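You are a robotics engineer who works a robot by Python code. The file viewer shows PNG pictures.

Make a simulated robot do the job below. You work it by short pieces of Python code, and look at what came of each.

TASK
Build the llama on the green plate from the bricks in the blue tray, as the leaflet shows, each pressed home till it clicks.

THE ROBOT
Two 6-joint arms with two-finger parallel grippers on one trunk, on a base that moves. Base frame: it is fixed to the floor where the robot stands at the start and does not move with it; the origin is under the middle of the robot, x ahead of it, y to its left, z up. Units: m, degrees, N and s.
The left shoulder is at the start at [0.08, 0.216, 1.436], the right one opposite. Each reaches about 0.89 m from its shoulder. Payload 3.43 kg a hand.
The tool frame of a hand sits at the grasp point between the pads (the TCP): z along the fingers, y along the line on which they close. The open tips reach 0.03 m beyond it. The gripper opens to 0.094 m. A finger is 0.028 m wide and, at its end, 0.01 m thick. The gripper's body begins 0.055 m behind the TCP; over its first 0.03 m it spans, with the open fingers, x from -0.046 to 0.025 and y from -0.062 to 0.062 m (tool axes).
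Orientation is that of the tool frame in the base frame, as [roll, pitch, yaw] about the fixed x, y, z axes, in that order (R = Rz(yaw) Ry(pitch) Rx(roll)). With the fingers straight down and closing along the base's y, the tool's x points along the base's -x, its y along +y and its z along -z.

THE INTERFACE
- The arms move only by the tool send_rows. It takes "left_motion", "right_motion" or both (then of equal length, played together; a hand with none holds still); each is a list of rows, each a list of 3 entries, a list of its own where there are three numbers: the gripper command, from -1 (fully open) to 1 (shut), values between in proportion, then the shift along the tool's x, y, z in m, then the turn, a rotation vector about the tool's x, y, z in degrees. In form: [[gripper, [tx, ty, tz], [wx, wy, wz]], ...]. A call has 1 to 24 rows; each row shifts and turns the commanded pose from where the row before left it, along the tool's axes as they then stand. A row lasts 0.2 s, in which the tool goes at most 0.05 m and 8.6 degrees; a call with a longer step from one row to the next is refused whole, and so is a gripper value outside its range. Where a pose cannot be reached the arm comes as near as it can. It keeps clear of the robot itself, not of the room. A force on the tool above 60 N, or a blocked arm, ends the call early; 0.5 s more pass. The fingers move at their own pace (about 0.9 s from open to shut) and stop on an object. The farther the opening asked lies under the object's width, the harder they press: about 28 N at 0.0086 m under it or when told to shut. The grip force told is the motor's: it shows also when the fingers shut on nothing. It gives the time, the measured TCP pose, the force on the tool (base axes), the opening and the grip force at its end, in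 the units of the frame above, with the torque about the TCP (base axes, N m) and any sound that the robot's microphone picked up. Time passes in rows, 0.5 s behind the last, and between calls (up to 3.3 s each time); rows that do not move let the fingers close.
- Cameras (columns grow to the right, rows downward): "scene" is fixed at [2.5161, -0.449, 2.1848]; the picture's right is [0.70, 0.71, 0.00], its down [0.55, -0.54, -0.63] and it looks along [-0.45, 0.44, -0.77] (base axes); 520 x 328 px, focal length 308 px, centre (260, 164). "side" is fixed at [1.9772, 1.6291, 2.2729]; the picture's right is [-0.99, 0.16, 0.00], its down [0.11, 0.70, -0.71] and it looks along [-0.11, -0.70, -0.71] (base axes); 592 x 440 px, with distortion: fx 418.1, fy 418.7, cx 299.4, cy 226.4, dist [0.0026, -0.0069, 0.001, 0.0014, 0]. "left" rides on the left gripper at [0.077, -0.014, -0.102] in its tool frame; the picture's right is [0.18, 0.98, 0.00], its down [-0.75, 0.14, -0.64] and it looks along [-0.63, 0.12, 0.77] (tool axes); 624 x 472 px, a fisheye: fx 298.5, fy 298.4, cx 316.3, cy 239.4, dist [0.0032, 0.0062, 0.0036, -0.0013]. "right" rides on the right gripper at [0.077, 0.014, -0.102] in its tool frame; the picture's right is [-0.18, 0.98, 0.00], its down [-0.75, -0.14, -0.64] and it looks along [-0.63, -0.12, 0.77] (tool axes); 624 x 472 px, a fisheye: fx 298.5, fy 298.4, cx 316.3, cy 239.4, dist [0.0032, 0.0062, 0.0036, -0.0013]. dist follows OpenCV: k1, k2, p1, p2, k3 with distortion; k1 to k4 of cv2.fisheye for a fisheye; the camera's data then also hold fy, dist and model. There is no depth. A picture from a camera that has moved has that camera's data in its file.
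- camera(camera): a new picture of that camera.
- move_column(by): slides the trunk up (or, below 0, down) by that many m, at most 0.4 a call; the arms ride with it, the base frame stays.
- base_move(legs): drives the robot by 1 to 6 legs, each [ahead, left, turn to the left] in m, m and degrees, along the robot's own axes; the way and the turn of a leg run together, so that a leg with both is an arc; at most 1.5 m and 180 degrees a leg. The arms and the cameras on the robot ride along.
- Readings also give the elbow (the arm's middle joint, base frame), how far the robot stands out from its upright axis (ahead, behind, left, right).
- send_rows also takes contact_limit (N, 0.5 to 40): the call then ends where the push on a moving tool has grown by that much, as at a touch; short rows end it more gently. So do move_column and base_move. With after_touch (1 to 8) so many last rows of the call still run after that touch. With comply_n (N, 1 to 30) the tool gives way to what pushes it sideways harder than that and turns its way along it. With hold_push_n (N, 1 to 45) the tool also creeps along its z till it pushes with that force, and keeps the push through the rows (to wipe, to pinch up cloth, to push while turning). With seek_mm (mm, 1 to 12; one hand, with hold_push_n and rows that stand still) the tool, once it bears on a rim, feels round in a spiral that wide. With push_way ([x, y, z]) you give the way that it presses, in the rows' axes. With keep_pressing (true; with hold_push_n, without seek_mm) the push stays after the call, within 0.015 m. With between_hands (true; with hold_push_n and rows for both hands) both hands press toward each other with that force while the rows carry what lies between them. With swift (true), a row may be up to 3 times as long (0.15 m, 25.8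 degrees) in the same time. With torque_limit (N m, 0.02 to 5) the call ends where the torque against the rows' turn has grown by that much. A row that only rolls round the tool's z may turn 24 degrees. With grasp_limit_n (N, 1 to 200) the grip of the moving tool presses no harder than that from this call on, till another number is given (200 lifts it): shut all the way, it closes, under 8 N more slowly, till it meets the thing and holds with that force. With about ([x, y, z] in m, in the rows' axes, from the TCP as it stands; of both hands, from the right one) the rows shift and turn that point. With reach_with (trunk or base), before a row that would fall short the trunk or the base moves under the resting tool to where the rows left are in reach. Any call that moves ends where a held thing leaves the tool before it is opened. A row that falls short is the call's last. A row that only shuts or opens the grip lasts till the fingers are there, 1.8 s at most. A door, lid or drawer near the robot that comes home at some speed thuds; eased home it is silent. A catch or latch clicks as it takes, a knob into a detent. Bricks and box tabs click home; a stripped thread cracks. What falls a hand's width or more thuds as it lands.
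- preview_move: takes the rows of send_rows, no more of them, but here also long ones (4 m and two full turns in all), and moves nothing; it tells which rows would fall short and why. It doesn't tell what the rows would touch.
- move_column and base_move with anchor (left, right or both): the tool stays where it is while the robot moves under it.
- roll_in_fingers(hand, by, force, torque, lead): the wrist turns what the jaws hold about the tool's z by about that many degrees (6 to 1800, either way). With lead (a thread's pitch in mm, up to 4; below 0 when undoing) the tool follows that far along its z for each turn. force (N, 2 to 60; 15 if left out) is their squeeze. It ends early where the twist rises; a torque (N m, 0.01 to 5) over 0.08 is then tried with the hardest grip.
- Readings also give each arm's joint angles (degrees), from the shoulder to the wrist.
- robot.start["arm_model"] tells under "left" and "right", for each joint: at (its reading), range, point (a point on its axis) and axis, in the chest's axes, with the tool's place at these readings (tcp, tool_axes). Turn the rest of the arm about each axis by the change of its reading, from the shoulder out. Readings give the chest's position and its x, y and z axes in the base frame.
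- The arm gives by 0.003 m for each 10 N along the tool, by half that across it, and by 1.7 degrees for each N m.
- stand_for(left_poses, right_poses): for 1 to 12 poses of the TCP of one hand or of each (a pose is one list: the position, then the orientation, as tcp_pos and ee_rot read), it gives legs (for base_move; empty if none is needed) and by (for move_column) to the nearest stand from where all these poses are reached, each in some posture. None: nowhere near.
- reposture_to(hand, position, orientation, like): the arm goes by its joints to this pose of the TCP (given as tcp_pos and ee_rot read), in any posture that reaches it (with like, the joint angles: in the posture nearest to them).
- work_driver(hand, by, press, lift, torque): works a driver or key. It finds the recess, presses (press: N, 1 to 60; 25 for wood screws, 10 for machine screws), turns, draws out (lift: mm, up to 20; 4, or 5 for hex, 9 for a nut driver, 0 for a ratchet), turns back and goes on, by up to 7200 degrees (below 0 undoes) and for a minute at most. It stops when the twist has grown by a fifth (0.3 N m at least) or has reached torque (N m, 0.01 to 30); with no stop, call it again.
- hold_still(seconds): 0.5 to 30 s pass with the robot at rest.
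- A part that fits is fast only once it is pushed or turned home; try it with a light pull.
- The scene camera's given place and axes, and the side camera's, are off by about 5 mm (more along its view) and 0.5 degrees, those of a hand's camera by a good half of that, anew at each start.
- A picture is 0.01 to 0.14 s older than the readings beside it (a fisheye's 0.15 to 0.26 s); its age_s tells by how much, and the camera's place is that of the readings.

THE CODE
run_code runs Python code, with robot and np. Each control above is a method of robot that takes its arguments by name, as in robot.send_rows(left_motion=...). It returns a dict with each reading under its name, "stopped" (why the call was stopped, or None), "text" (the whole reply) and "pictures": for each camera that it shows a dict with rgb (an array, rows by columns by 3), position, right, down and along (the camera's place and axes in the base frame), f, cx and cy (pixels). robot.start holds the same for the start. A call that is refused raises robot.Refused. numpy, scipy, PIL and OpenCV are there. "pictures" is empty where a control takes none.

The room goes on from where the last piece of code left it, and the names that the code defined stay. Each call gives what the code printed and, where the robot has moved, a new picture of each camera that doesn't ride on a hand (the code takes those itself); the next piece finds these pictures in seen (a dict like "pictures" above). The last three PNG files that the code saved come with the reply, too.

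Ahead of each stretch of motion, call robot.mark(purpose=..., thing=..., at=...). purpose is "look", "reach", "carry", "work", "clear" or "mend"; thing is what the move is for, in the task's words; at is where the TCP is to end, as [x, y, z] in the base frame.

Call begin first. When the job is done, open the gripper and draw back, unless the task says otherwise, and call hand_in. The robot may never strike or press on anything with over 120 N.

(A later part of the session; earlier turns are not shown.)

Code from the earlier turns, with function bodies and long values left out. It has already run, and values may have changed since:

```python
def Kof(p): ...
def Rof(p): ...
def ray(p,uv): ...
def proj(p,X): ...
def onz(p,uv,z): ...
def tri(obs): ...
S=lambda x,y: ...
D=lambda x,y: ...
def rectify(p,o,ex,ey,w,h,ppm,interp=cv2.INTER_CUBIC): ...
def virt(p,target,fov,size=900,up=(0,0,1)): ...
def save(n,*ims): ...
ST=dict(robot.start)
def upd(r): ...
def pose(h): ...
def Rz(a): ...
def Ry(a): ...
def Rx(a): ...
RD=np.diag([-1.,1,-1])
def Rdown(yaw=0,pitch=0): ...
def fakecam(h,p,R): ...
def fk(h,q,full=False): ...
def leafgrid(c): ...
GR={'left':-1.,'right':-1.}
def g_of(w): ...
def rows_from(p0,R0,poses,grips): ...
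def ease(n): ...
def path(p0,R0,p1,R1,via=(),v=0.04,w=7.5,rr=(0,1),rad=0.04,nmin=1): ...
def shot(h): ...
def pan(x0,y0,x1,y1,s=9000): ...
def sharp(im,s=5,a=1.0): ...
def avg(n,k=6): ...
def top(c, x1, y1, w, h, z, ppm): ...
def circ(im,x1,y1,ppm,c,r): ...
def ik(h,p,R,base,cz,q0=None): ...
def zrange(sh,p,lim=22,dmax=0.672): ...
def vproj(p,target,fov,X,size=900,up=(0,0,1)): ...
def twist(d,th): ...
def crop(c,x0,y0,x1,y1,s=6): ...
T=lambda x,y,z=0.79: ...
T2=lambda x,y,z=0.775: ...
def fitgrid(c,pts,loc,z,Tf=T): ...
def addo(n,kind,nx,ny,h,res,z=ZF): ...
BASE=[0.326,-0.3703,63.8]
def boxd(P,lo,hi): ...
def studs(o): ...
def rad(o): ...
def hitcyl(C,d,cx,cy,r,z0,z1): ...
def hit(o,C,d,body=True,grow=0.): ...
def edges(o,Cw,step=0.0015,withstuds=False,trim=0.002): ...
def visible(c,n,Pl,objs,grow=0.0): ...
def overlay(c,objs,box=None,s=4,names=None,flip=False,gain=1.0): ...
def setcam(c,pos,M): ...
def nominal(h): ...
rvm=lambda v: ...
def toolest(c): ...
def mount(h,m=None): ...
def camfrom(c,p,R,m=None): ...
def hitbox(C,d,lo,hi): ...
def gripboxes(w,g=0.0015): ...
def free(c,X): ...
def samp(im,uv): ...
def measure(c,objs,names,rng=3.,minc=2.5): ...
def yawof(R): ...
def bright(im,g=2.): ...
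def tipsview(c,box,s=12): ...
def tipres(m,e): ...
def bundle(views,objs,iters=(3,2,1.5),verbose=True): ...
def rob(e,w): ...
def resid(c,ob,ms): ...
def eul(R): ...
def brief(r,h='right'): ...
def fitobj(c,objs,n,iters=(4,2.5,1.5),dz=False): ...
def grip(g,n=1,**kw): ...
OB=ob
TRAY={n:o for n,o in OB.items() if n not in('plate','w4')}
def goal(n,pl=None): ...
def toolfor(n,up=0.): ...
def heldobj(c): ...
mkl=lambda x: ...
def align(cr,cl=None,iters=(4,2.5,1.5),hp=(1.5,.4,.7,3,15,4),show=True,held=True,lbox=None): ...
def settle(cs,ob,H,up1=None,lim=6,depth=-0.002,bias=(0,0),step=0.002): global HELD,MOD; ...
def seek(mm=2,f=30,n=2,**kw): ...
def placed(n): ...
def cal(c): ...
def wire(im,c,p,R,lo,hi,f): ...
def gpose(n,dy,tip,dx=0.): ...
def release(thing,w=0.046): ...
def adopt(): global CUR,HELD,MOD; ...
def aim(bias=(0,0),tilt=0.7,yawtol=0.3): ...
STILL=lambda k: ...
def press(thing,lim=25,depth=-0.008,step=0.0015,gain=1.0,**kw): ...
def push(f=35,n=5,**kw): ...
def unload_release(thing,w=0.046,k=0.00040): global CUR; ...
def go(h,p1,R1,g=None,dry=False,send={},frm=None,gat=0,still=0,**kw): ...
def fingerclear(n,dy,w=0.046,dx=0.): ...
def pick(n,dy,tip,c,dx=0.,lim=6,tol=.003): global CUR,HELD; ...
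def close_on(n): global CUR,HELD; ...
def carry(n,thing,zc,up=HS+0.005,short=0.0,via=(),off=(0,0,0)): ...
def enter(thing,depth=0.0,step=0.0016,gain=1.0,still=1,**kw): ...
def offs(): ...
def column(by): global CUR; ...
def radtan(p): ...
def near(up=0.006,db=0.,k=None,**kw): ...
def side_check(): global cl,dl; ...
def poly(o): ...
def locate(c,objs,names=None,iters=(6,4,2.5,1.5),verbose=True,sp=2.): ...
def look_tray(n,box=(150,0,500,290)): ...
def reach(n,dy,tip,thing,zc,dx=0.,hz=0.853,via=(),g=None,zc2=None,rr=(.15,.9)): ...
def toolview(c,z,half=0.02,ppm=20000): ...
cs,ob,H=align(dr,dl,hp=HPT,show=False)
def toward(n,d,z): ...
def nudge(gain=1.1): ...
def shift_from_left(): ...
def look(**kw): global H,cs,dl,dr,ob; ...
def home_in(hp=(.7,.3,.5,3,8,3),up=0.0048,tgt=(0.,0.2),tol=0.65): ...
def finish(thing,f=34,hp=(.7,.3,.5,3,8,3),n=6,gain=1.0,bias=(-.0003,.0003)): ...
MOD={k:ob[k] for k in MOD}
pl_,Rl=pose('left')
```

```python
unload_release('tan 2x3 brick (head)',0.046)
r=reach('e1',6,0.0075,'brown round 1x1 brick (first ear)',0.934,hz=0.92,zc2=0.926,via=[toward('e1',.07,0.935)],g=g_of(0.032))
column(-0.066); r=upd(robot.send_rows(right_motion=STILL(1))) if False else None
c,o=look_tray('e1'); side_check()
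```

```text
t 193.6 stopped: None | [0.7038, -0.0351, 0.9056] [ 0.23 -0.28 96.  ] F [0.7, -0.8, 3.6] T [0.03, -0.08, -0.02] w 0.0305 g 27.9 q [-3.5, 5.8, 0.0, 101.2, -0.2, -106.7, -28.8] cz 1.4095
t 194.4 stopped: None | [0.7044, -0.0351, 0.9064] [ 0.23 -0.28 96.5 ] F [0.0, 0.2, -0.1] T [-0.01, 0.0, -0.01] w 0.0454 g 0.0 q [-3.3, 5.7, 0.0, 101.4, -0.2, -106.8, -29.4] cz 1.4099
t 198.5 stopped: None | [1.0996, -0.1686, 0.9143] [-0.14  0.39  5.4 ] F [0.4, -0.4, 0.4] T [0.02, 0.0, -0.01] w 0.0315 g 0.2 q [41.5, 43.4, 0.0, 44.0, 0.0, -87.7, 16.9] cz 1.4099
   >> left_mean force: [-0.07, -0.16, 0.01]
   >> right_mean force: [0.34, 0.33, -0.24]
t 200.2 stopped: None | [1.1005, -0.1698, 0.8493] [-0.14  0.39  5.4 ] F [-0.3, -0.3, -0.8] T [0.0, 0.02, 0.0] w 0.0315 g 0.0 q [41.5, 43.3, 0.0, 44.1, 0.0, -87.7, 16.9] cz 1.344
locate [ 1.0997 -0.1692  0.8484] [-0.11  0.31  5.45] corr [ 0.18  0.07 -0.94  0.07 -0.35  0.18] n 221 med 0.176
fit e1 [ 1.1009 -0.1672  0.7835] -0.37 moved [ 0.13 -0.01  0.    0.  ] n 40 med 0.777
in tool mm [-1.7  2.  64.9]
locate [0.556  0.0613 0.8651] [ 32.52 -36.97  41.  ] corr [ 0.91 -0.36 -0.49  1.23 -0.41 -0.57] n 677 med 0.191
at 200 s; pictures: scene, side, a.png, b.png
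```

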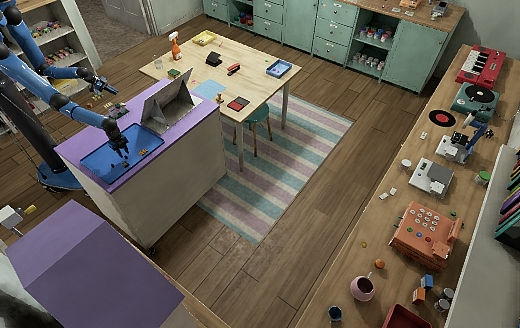

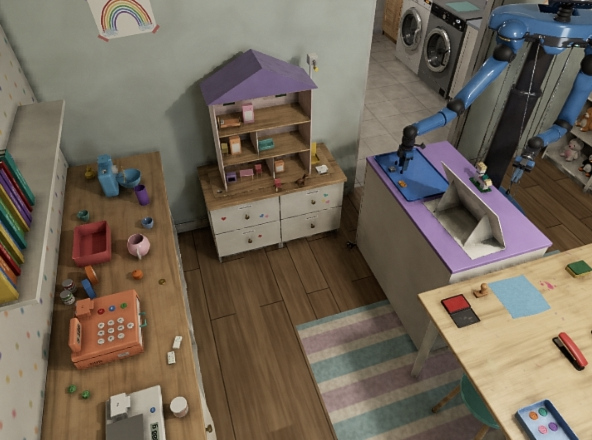

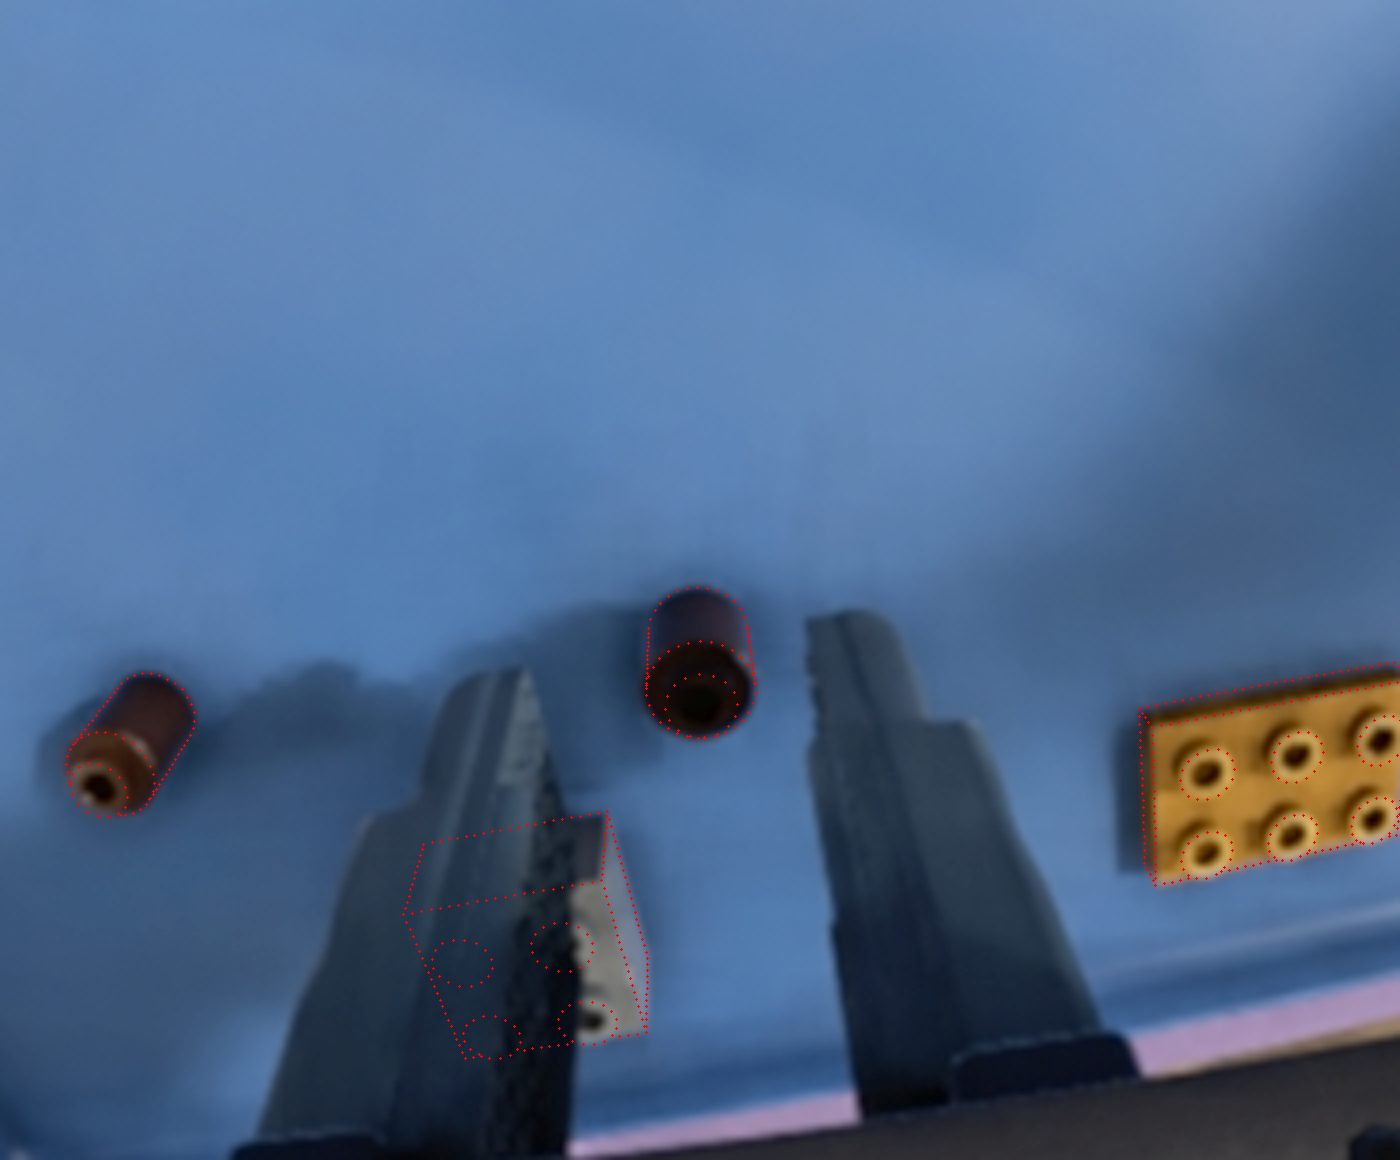

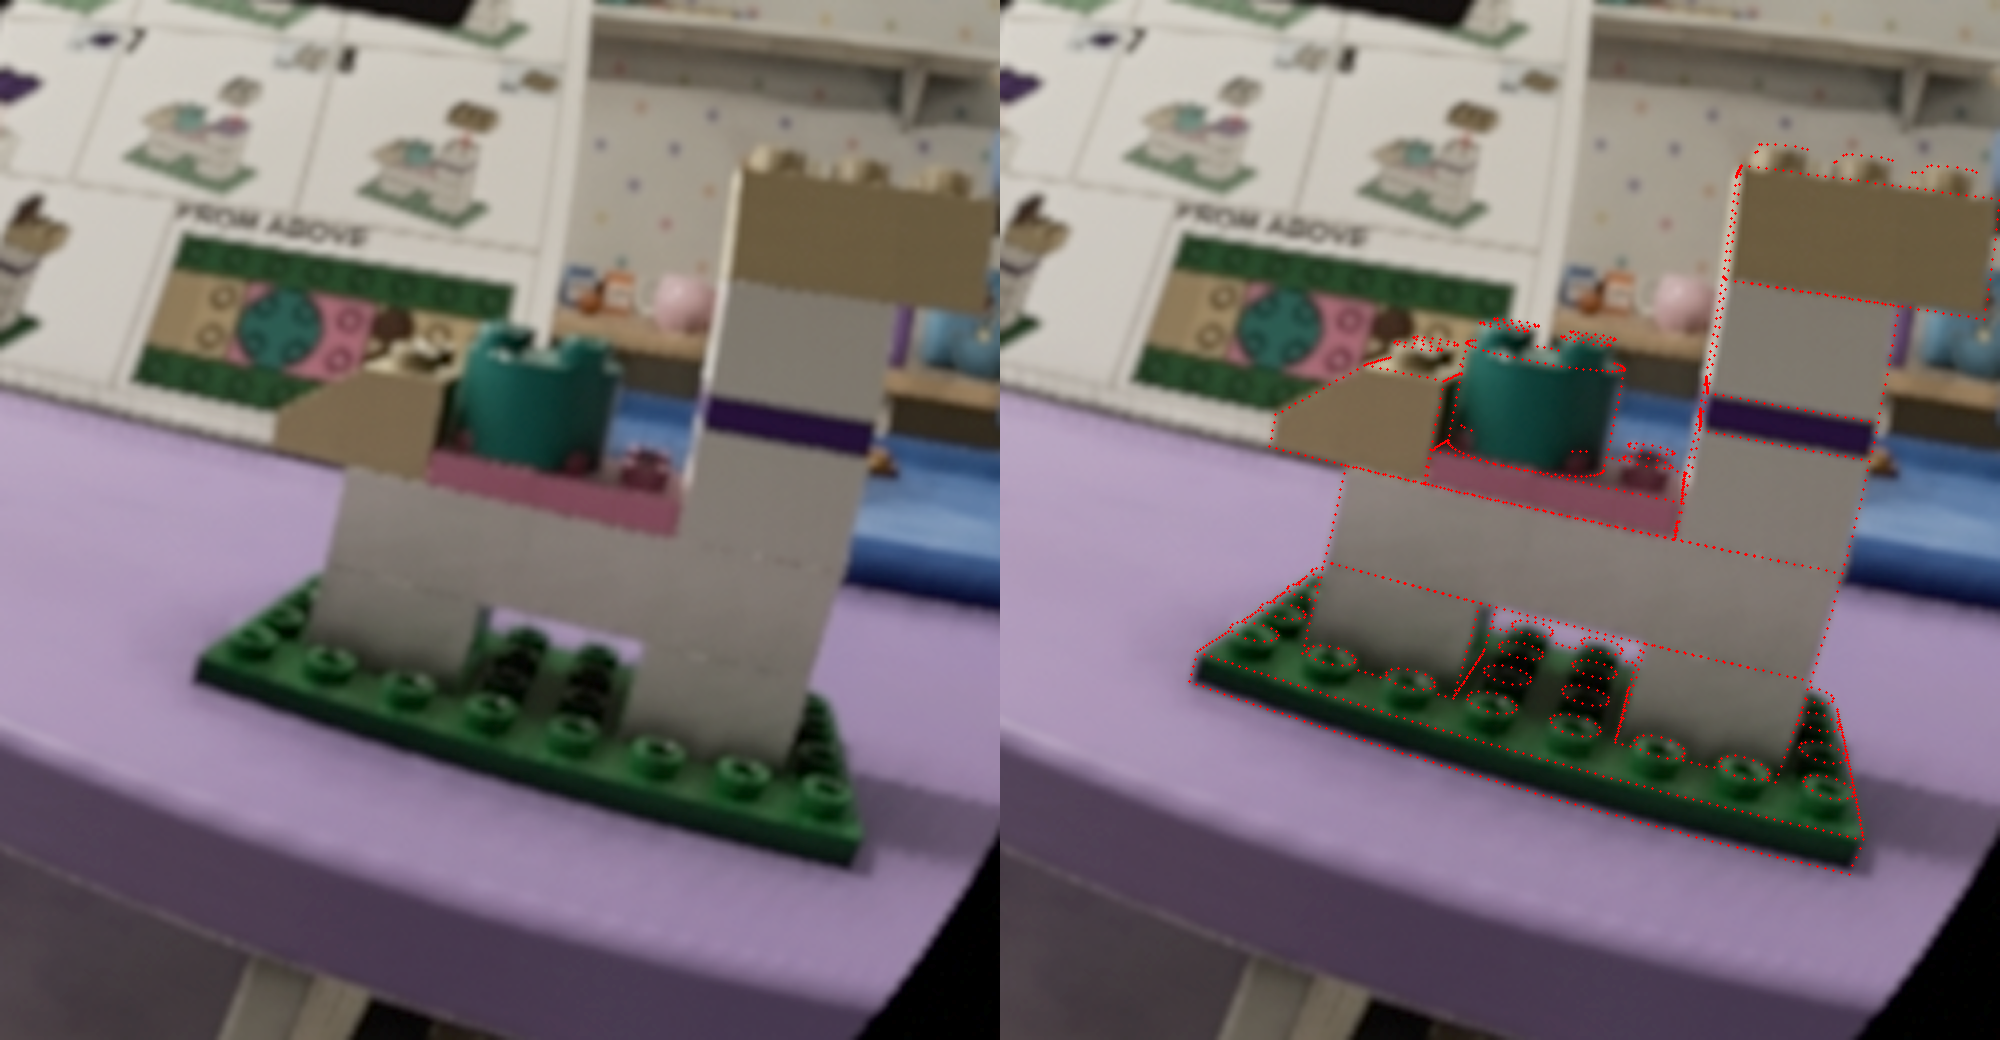

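```python
for r_ in(0.007,0.0073,0.0076,0.0078,0.008):
    T2={k:dict(v) for k,v in TRAY.items()}; T2['e1']['r']=r_; T2['e2']['r']=r_; print(r_,end=' '); fitobj(c,T2,'e1'); fitobj(c,T2,'e2')
pg,Rg=gpose('e1',6,0.007,0.)
r=go('right',pg,Rg,frm=c['tool'],v=0.01,send=dict(contact_limit=4),via=[pg+[0,0,(c['tool'][0][2]-pg[2])*.7]],rad=.004,rr=(0,.4))
c,o=look_tray('e1')
```

```text
0.007 fit e1 [ 1.1006 -0.1668  0.7835] -0.36 moved [-0.1   0.35  0.01  0.  ] n 30 med 0.329
fit e2 [ 1.1031 -0.2561  0.7835] -0.36 moved [-0.33 -0.27 -0.02  0.  ] n 43 med 0.565
0.0073 fit e1 [ 1.1009 -0.1672  0.7835] -0.37 moved [ 0.13 -0.01  0.    0.  ] n 40 med 0.777
fit e2 [ 1.1035 -0.2562  0.7835] -0.35 moved [ 0.11 -0.37 -0.01  0.  ] n 44 med 0.459
0.0076 fit e1 [ 1.1008 -0.1675  0.7835] -0.37 moved [ 0.04 -0.29  0.    0.  ] n 34 med 0.11
fit e2 [ 1.1033 -0.2558  0.7835] 3.84 moved [-0.08 -0.03  4.19 -0.  ] n 50 med 0.183
0.0078 fit e1 [ 1.1008 -0.1675  0.7835] 11.47 moved [ 0.02 -0.3  11.84 -0.  ] n 37 med 0.125
fit e2 [ 1.1032 -0.2556  0.7835] 12.08 moved [-0.19  0.15 12.43 -0.  ] n 48 med 0.275
0.008 fit e1 [ 1.1007 -0.1675  0.7835] 16.6 moved [ 0.01 -0.29 16.97 -0.  ] n 31 med 0.074
fit e2 [ 1.1032 -0.2556  0.7835] -17.91 moved [ -0.2    0.15 -17.57  -0.  ] n 50 med 0.239
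t 201.8 stopped: None | [1.1005, -0.1658, 0.8206] [0.29 0.13 5.5 ] F [-0.3, -0.1, -0.2] T [0.01, -0.04, 0.03] w 0.0315 g 0.1 q [41.2, 45.8, 0.0, 34.2, 0.2, -79.9, 17.1] cz 1.344
locate [ 1.1    -0.1655  0.8198] [0.22 0.12 5.48] corr [ 0.    0.39 -1.15  0.5  -0.16  0.13] n 153 med 0.151
fit e1 [ 1.1014 -0.1676  0.7835] -0.38 moved [ 0.67 -0.47 -0.01  0.  ] n 6 med 0.189
in tool mm [-1.3 -2.4 36.3]
at 202 s; pictures: scene, side, a.png
```

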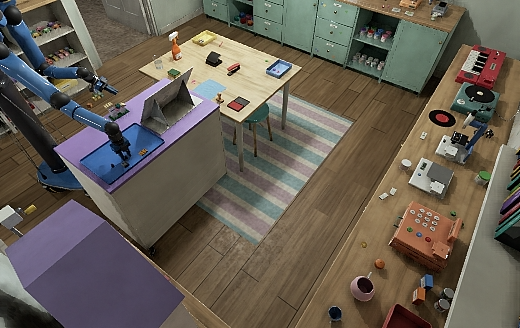

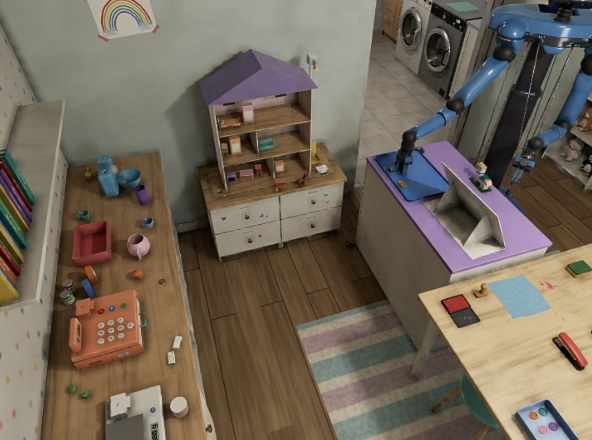

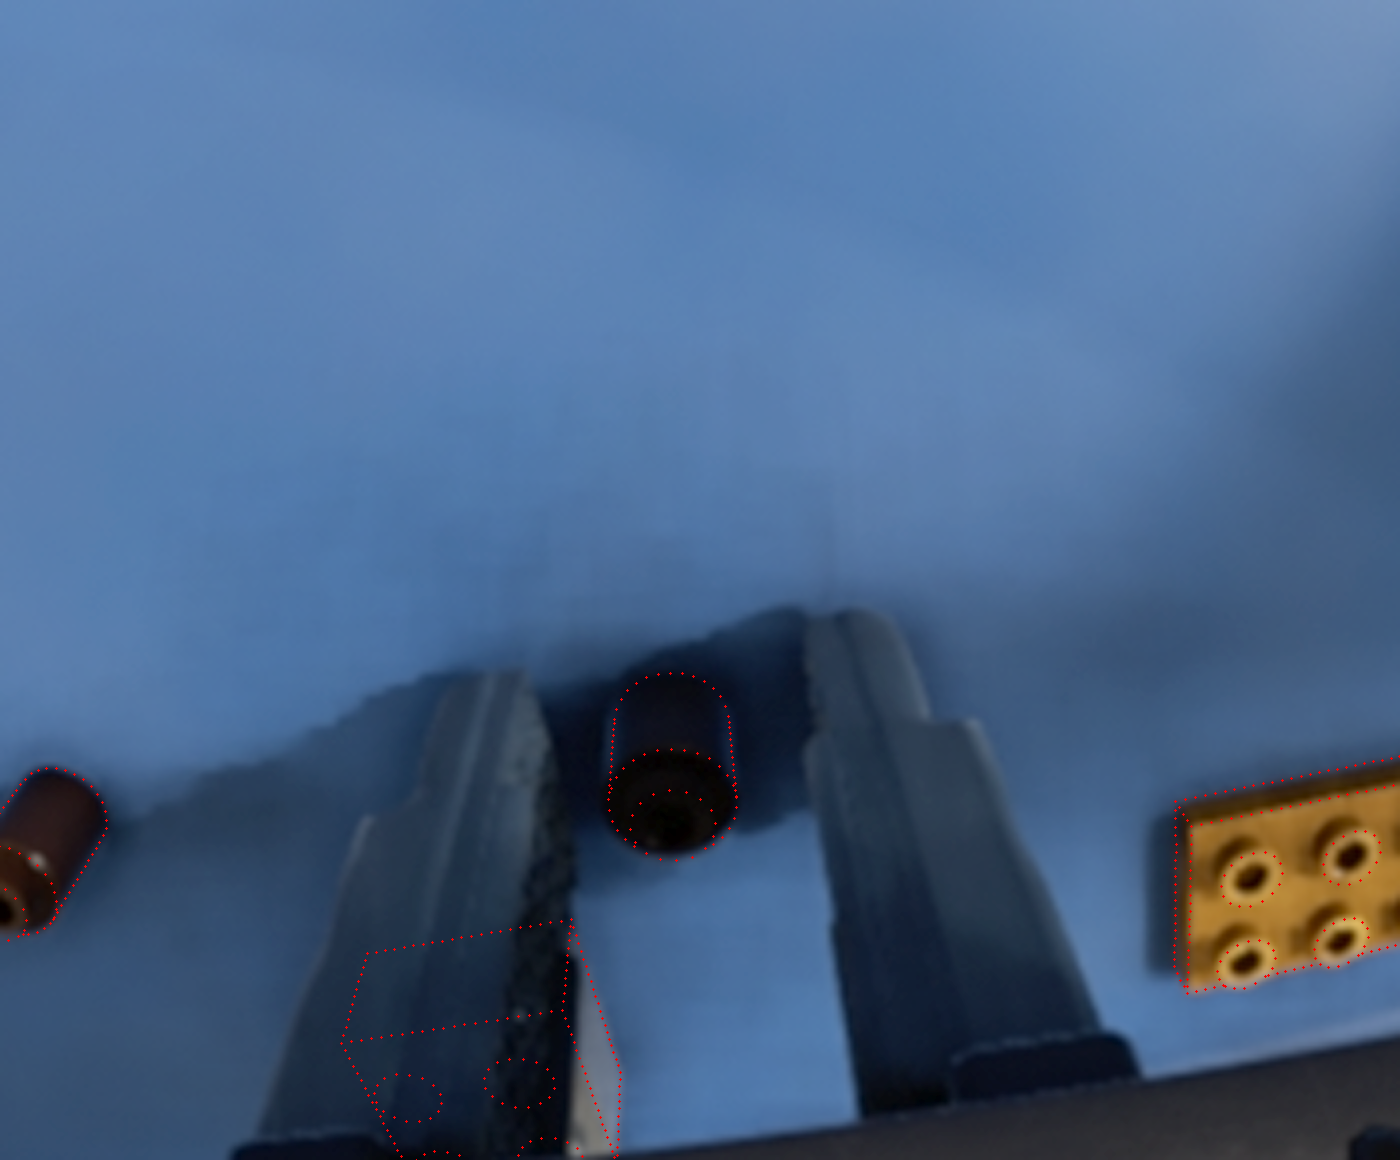

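```python
for k_ in('e1','e2'): TRAY[k_]['r']=0.0077; OB[k_]['r']=0.0077
TRAY['e1']['p']=np.array([1.1008,-0.1675,0.7835]); TRAY['e2']['p']=np.array([1.1033,-0.2557,0.7835])
GR['right']=1.0
r=upd(robot.send_rows(right_motion=[[g_of(0.026),[0,-0.0014,0],[0,0,0]],[1.0,[0,0,0],[0,0,0]]])); brief(r)
b=avg('right',6); o=TRAY.pop('e1'); OB['e1']=o; c2=locate(b,TRAY); CUR=c2['tool']; p,R=CUR
ph=R.T@(o['p']-p); print(ph); ph[1]=0
HELD=dict(n='e1',p=ph,R=RD.T@Rz(-90))
oo=dict(o); oo['p']=p+R@ph; oo['R']=R@HELD['R']
save('a.png',bright(crop(b,250,120,400,260,6),2.0),overlay(c2,{'e1':oo},(250,120,400,260),6,gain=2.0))
print(toolfor('e1')[0],eul(toolfor('e1')[1]))
```

```text
t 202.8 stopped: None | [1.1004, -0.1661, 0.8216] [0.29 0.13 5.4 ] F [-0.7, -0.3, -0.2] T [-0.02, 0.01, 0.01] w 0.0145 g 27.9 q [41.4, 45.7, 0.0, 34.3, 0.2, -80.0, 16.9] cz 1.344
locate [ 1.1008 -0.1676  0.8204] [0.2  0.14 5.45] corr [ 0.38 -0.76 -1.42 -0.24  0.08  0.62] n 154 med 0.13
[-0.0001 -0.      0.0369]
[ 0.7116 -0.0257  0.9261] [0.   0.   5.73]
at 203 s; pictures: scene, side, a.png
```

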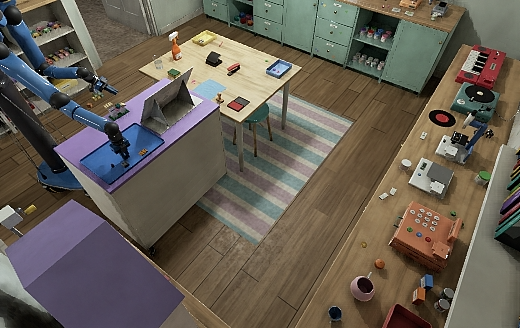

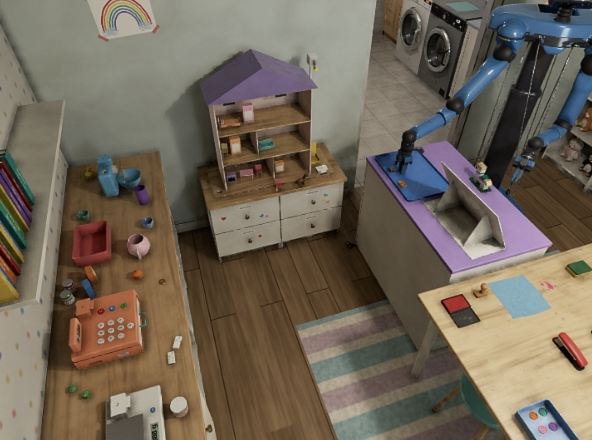

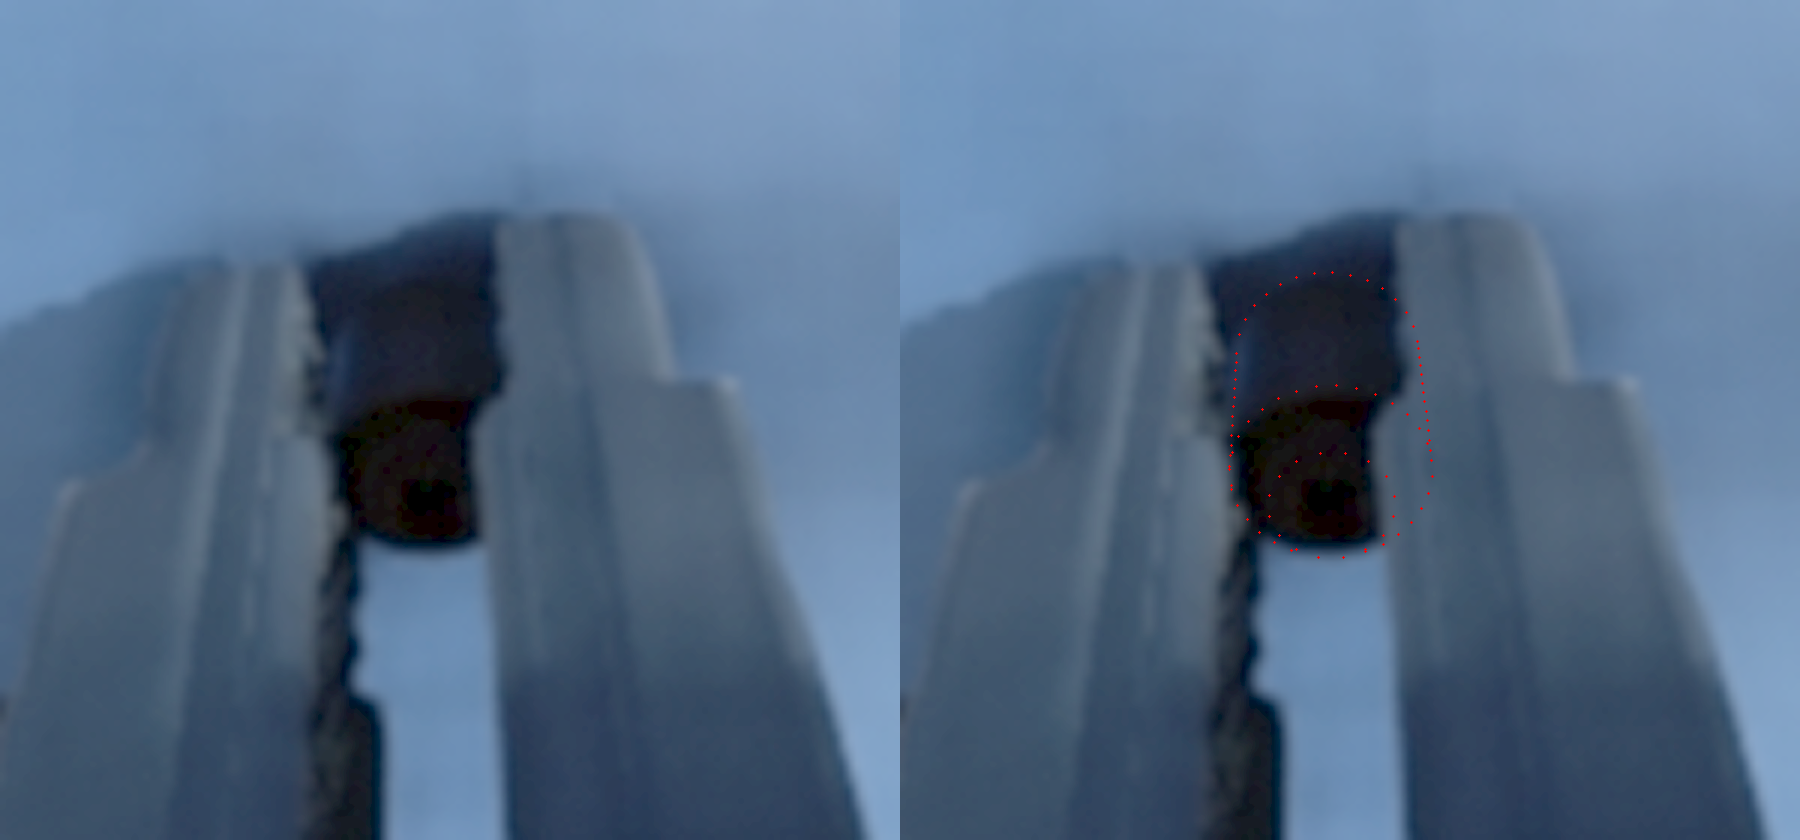

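```python
robot.mark(purpose='carry',thing='brown round 1x1 brick (first ear)',at=toolfor('e1')[0].tolist())
column(0.074)
bfree=avg('right',8)
pt_=toolfor('e1')[0]; p=CUR[0]
mid=p+(pt_-p)*0.75; mid[2]=0.949
r=carry('e1','brown round 1x1 brick (first ear)',0.872,up=0.011,via=[mid],off=(-0.0005,0.0005,0))
LB=(10,60,260,320); look(hp=(.7,.3,.5,3,10,1))
cf=camfrom(bfree,*toolest(bfree)); p_,R_=toolest(bfree); oo=dict(OB['e1']); oo['p']=p_+R_@H['p']; oo['R']=R_@H['R']
save('b.png',bright(crop(bfree,250,120,400,260,6),1.7),overlay(cf,{'e1':oo},(250,120,400,260),6,gain=1.7))
```

```text
t 204.6 stopped: None | [1.1018, -0.1672, 0.8942] [0.29 0.13 5.4 ] F [0.1, -0.5, -0.1] T [0.03, 0.01, 0.01] w 0.0144 g 28.2 q [41.5, 45.8, 0.0, 34.2, 0.2, -80.0, 16.9] cz 1.4168
t 207.6 stopped: None | [0.7128, -0.0265, 0.9338] [ 0.13 -0.29  5.9 ] F [0.4, 0.3, 0.2] T [0.0, 0.02, 0.0] w 0.0144 g 27.9 q [-2.8, 8.1, 0.0, 102.2, -0.2, -110.1, 60.6] cz 1.4169
   >> left_mean force: [-0.01, -0.17, 0.24]
   >> right_mean force: [-0.52, 0.12, -0.16]
tool [-0.17 -0.06  0.06  0.99 -0.14  0.22] left [ 0.43  0.02 -0.3   1.97 -0.8  -0.32] 
held [-0.1   0.09  0.26  0.01 -0.35  0.  ] plate [-0.73  0.95  9.91]
{'plate': (53, 0.26), 'w4': (40, 0.26), 'w1': (43, 0.1), 'body': (109, 0.28), 'pink': (18, 0.19), 'slope': (106, 0.14), 'teal': (67, 0.31), 'w3': (43, 0.18), 'purple': (2, 0.73), 'w2': (57, 0.11), 'head': (94, 0.18), 'e1': (4, 0.61)}
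{'plate': (205, 0.24), 'w4': (37, 0.49), 'w1': (18, 0.19), 'body': (114, 0.18), 'pink': (77, 0.18), 'slope': (56, 0.4), 'teal': (43, 0.32), 'w3': (42, 0.12), 'purple': (41, 0.07), 'w2': (50, 0.11), 'head': (70, 0.25), 'e1': (13, 0.47)}
offset in plate frame mm [2.04 1.53 8.05] rot deg [ 0.3   0.13 -0.37]
at 208 s; pictures: scene, side, a.png, b.png
```

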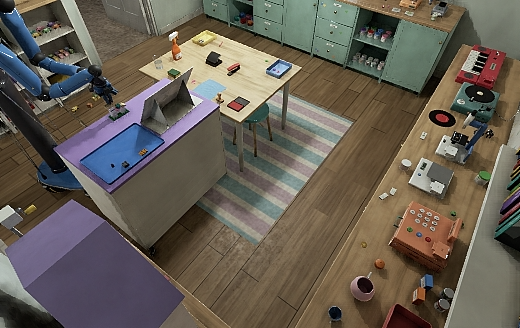

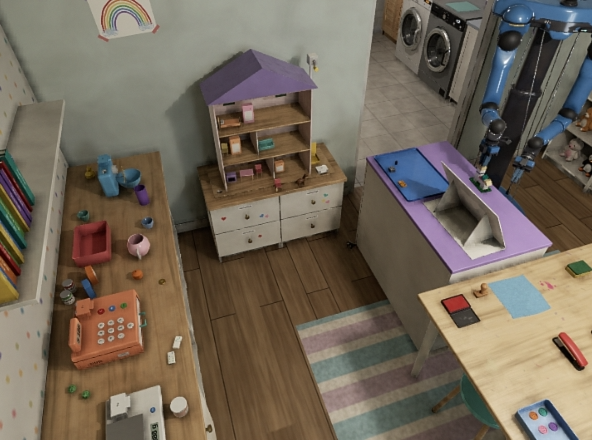

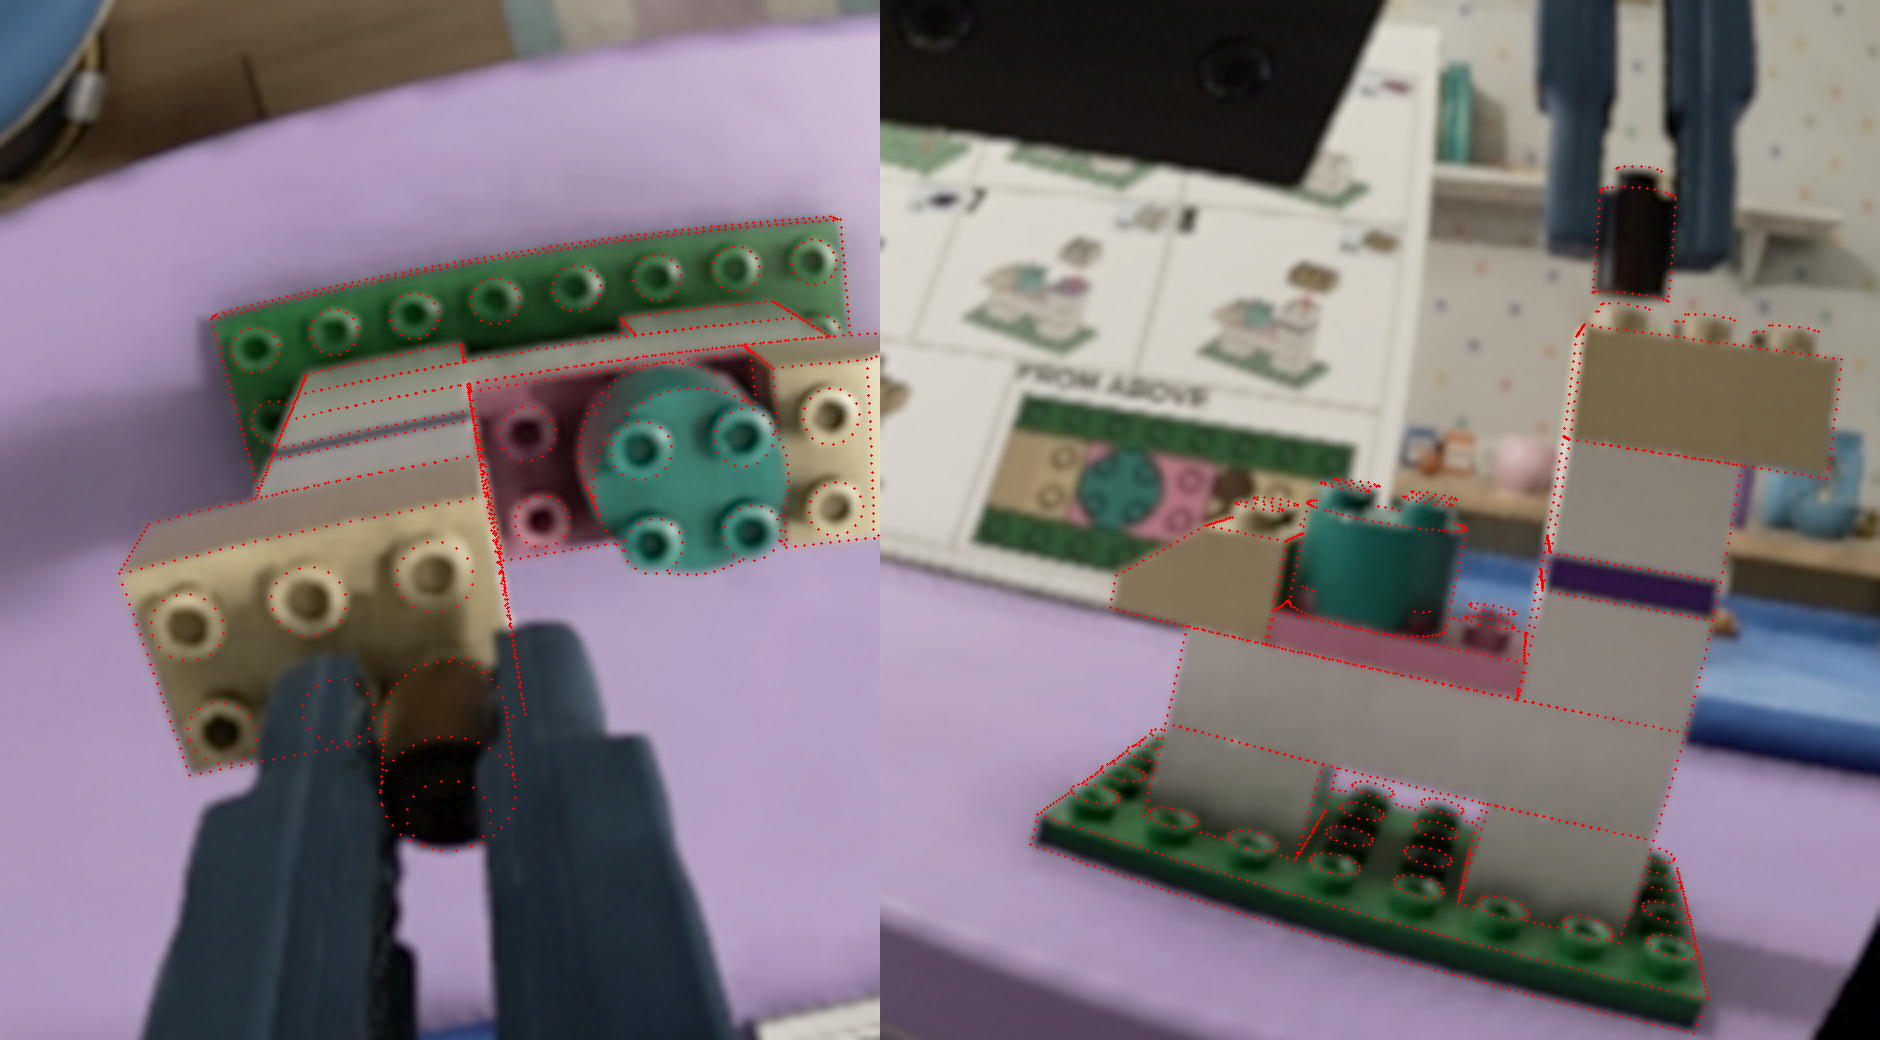

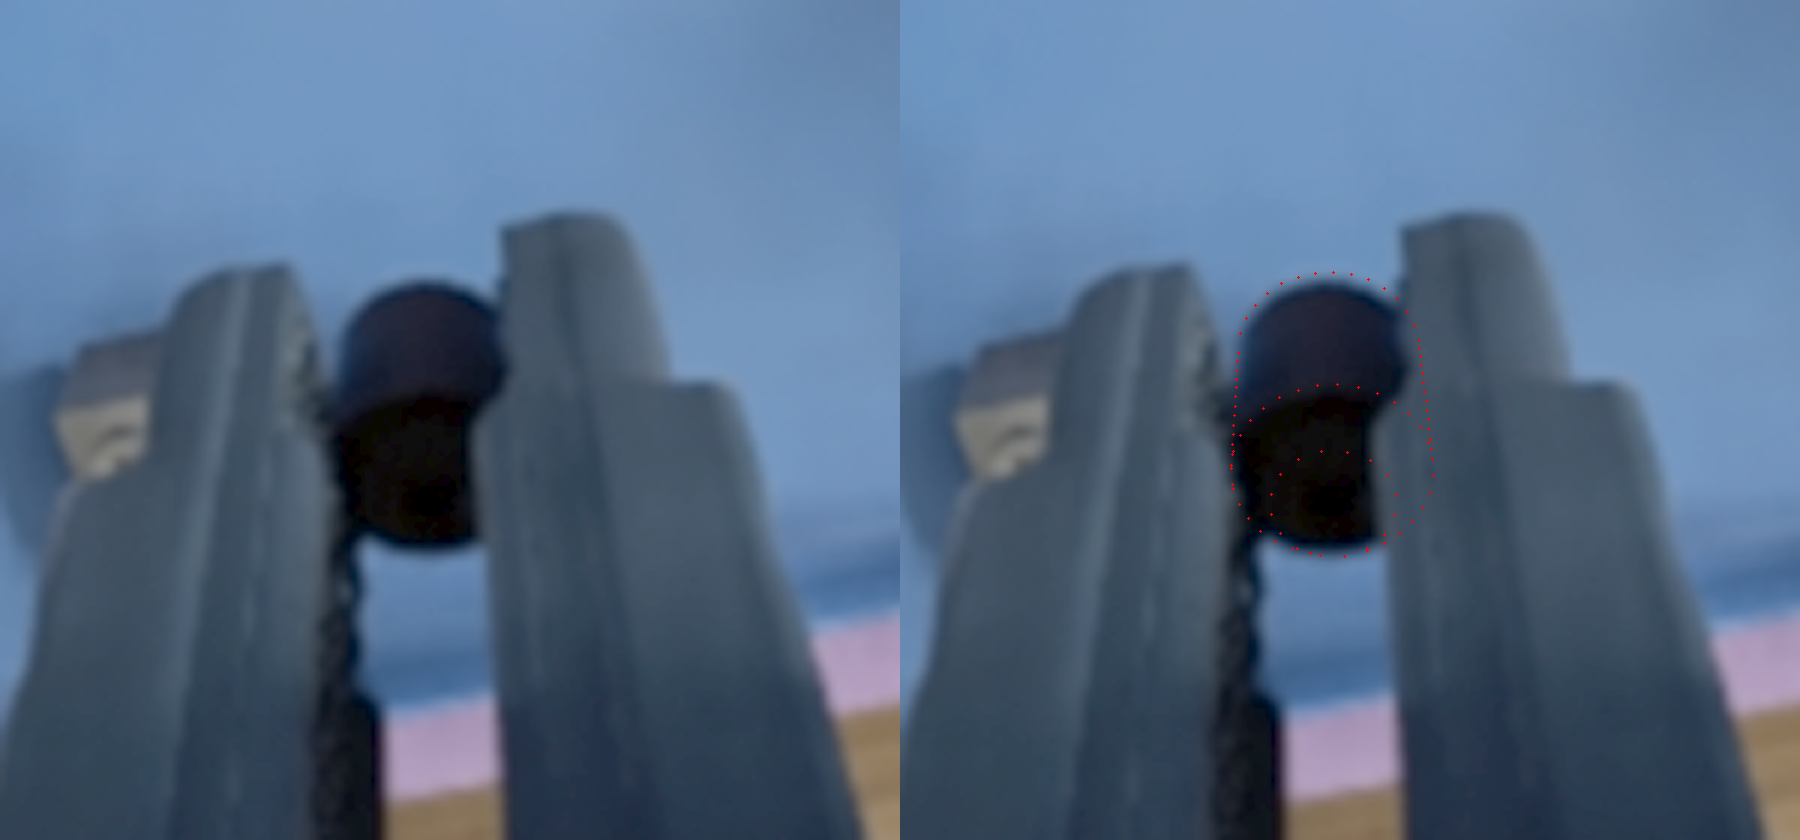

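```python
HP=(.2,.15,.3,2,4,1)
near(0.0058,bias=(0.0003,0.0003),tilt=1.2,yawtol=5); look(hp=HP)
```

```text
need rad,tan mm 0.9 1.93
t 208.7 stopped: None | [0.7114, -0.0248, 0.9323] [ 0.23 -0.28  5.9 ] F [-0.4, -0.3, 0.7] T [0.02, 0.01, 0.03] w 0.0144 g 28.4 q [-3.3, 8.2, 0.0, 102.0, -0.2, -109.9, 61.1] cz 1.4169
   >> left_mean force: [0.45, -0.02, -0.08]
   >> right_mean force: [0.35, 0.18, -0.41]
tool [-0.46 -0.    1.08  0.77  0.15  0.26] left [ 0.89 -0.04 -0.13  1.36 -0.93 -0.18] 
held [-0.01 -0.01  0.   -0.01 -0.01  0.  ] plate [0.49 0.45 0.1 ]
{'plate': (53, 0.19), 'w4': (38, 0.18), 'w1': (42, 0.12), 'body': (109, 0.19), 'pink': (20, 0.22), 'slope': (105, 0.18), 'teal': (68, 0.2), 'w3': (44, 0.16), 'purple': (2, 1.23), 'w2': (48, 0.12), 'head': (87, 0.14), 'e1': (4, 0.63)}
{'plate': (205, 0.24), 'w4': (39, 0.44), 'w1': (18, 0.31), 'body': (114, 0.19), 'pink': (77, 0.19), 'slope': (55, 0.33), 'teal': (43, 0.35), 'w3': (42, 0.15), 'purple': (41, 0.08), 'w2': (50, 0.09), 'head': (71, 0.22), 'e1': (13, 0.62)}
offset in plate frame mm [-0.39 -1.46  7.61] rot deg [ 0.29  0.2  -0.39]
at 209 s; pictures: scene, side, a.png
```

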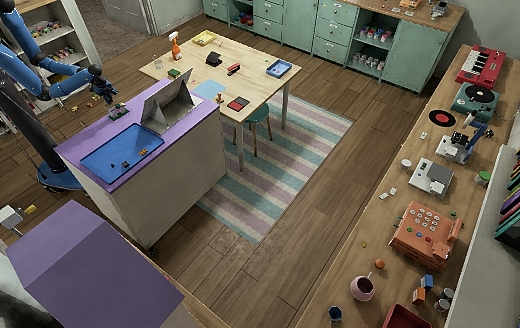

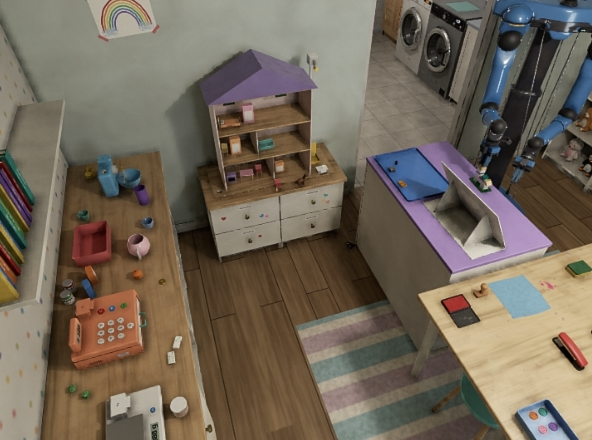

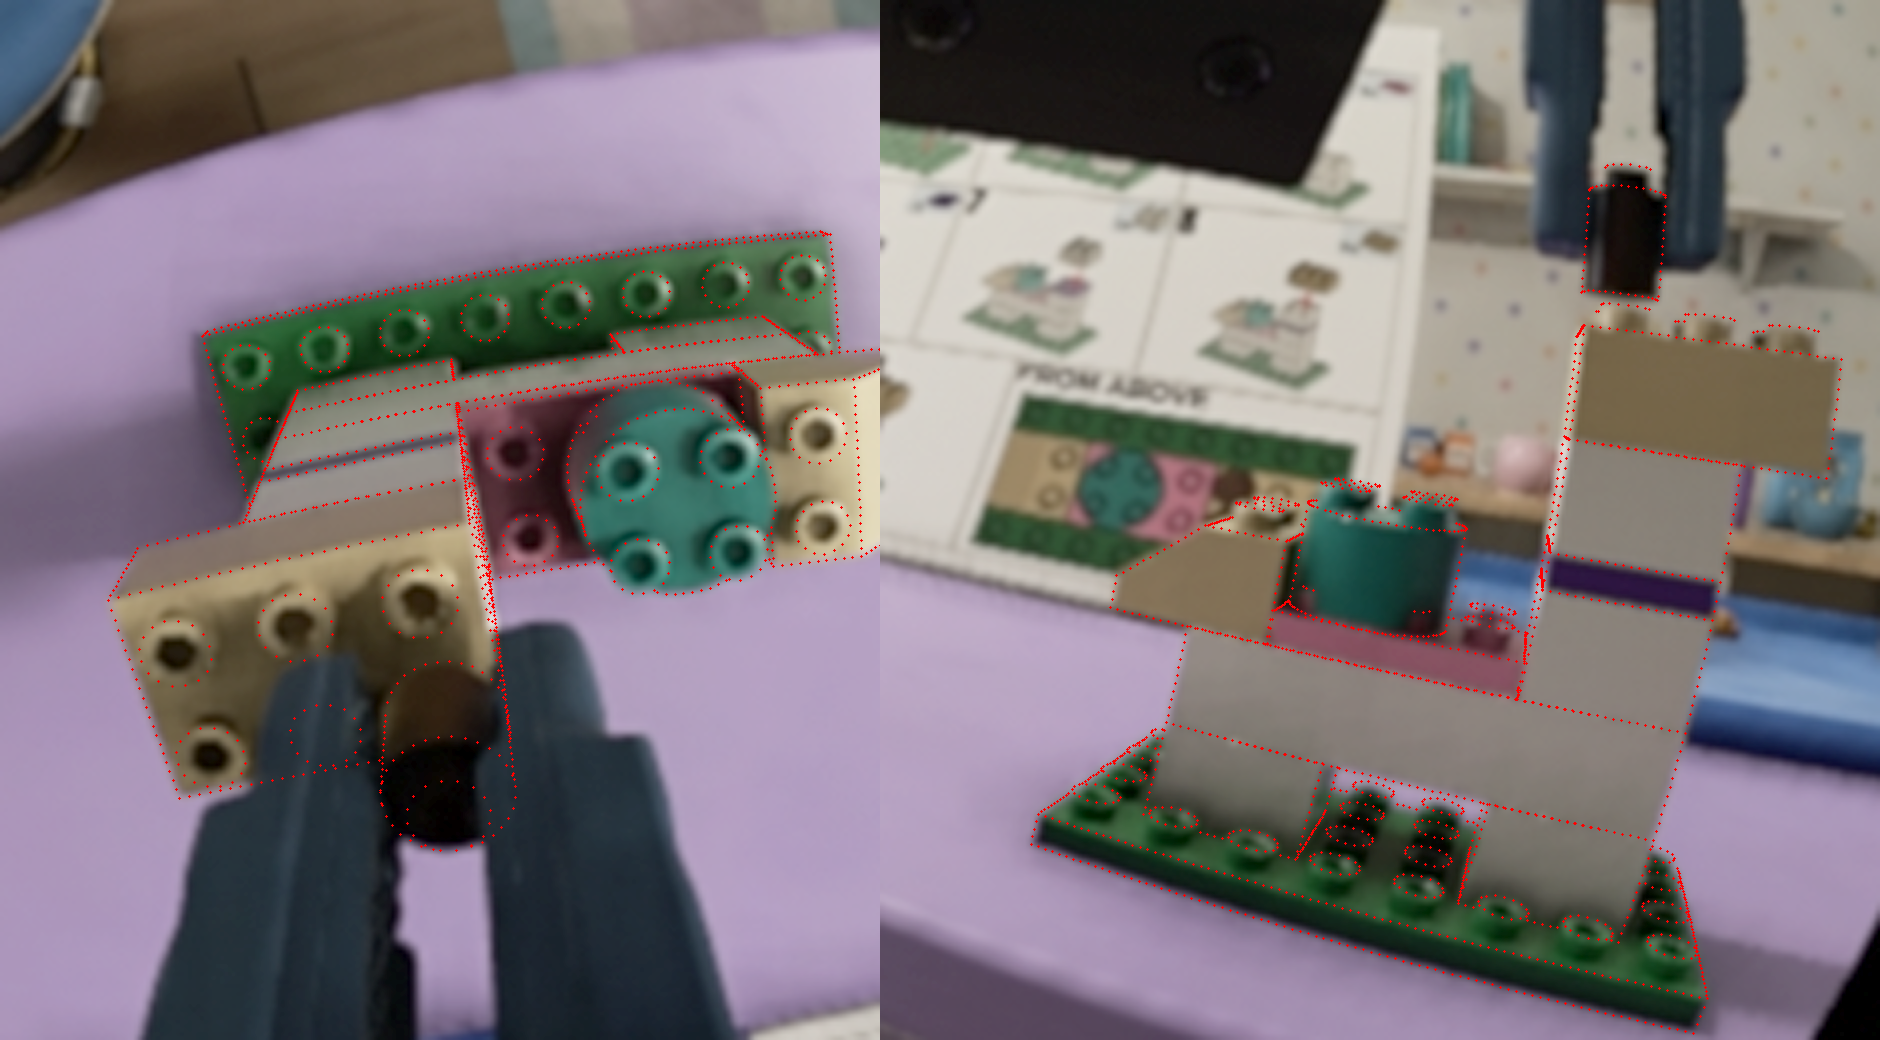

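```python
near(0.0052,bias=(0.0,-0.0004),tilt=1.2,yawtol=5); look(hp=HP)
```

```text
need rad,tan mm 0.17 -1.12
t 209.6 stopped: None | [0.7096, -0.0256, 0.9315] [ 0.23 -0.28  5.9 ] F [-0.6, 0.5, -0.5] T [0.02, 0.05, -0.02] w 0.0144 g 27.9 q [-3.2, 8.0, 0.0, 101.8, -0.2, -109.5, 61.0] cz 1.4169
   >> left_mean force: [-0.16, -0.07, 0.03]
   >> right_mean force: [0.3, -0.13, -0.53]
tool [-0.14 -0.01  0.28  0.4   0.12  0.3 ] left [ 0.36  0.02 -0.11  1.46 -0.73 -0.39] 
held [-0.    0.02 -0.05  0.02  0.03 -0.  ] plate [-0.67  0.07 -0.48]
{'plate': (53, 0.23), 'w4': (38, 0.11), 'w1': (44, 0.12), 'body': (110, 0.16), 'pink': (18, 0.23), 'slope': (104, 0.18), 'teal': (68, 0.37), 'w3': (45, 0.21), 'purple': (2, 0.75), 'w2': (50, 0.11), 'head': (87, 0.15)}
{'plate': (205, 0.25), 'w4': (36, 0.52), 'w1': (20, 0.3), 'body': (112, 0.17), 'pink': (75, 0.17), 'slope': (55, 0.34), 'teal': (42, 0.41), 'w3': (41, 0.12), 'purple': (41, 0.05), 'w2': (50, 0.09), 'head': (71, 0.26), 'e1': (7, 0.27)}
offset in plate frame mm [ 0.83 -1.2   5.3 ] rot deg [ 0.28  0.19 -0.34]
at 210 s; pictures: scene, side, a.png
```

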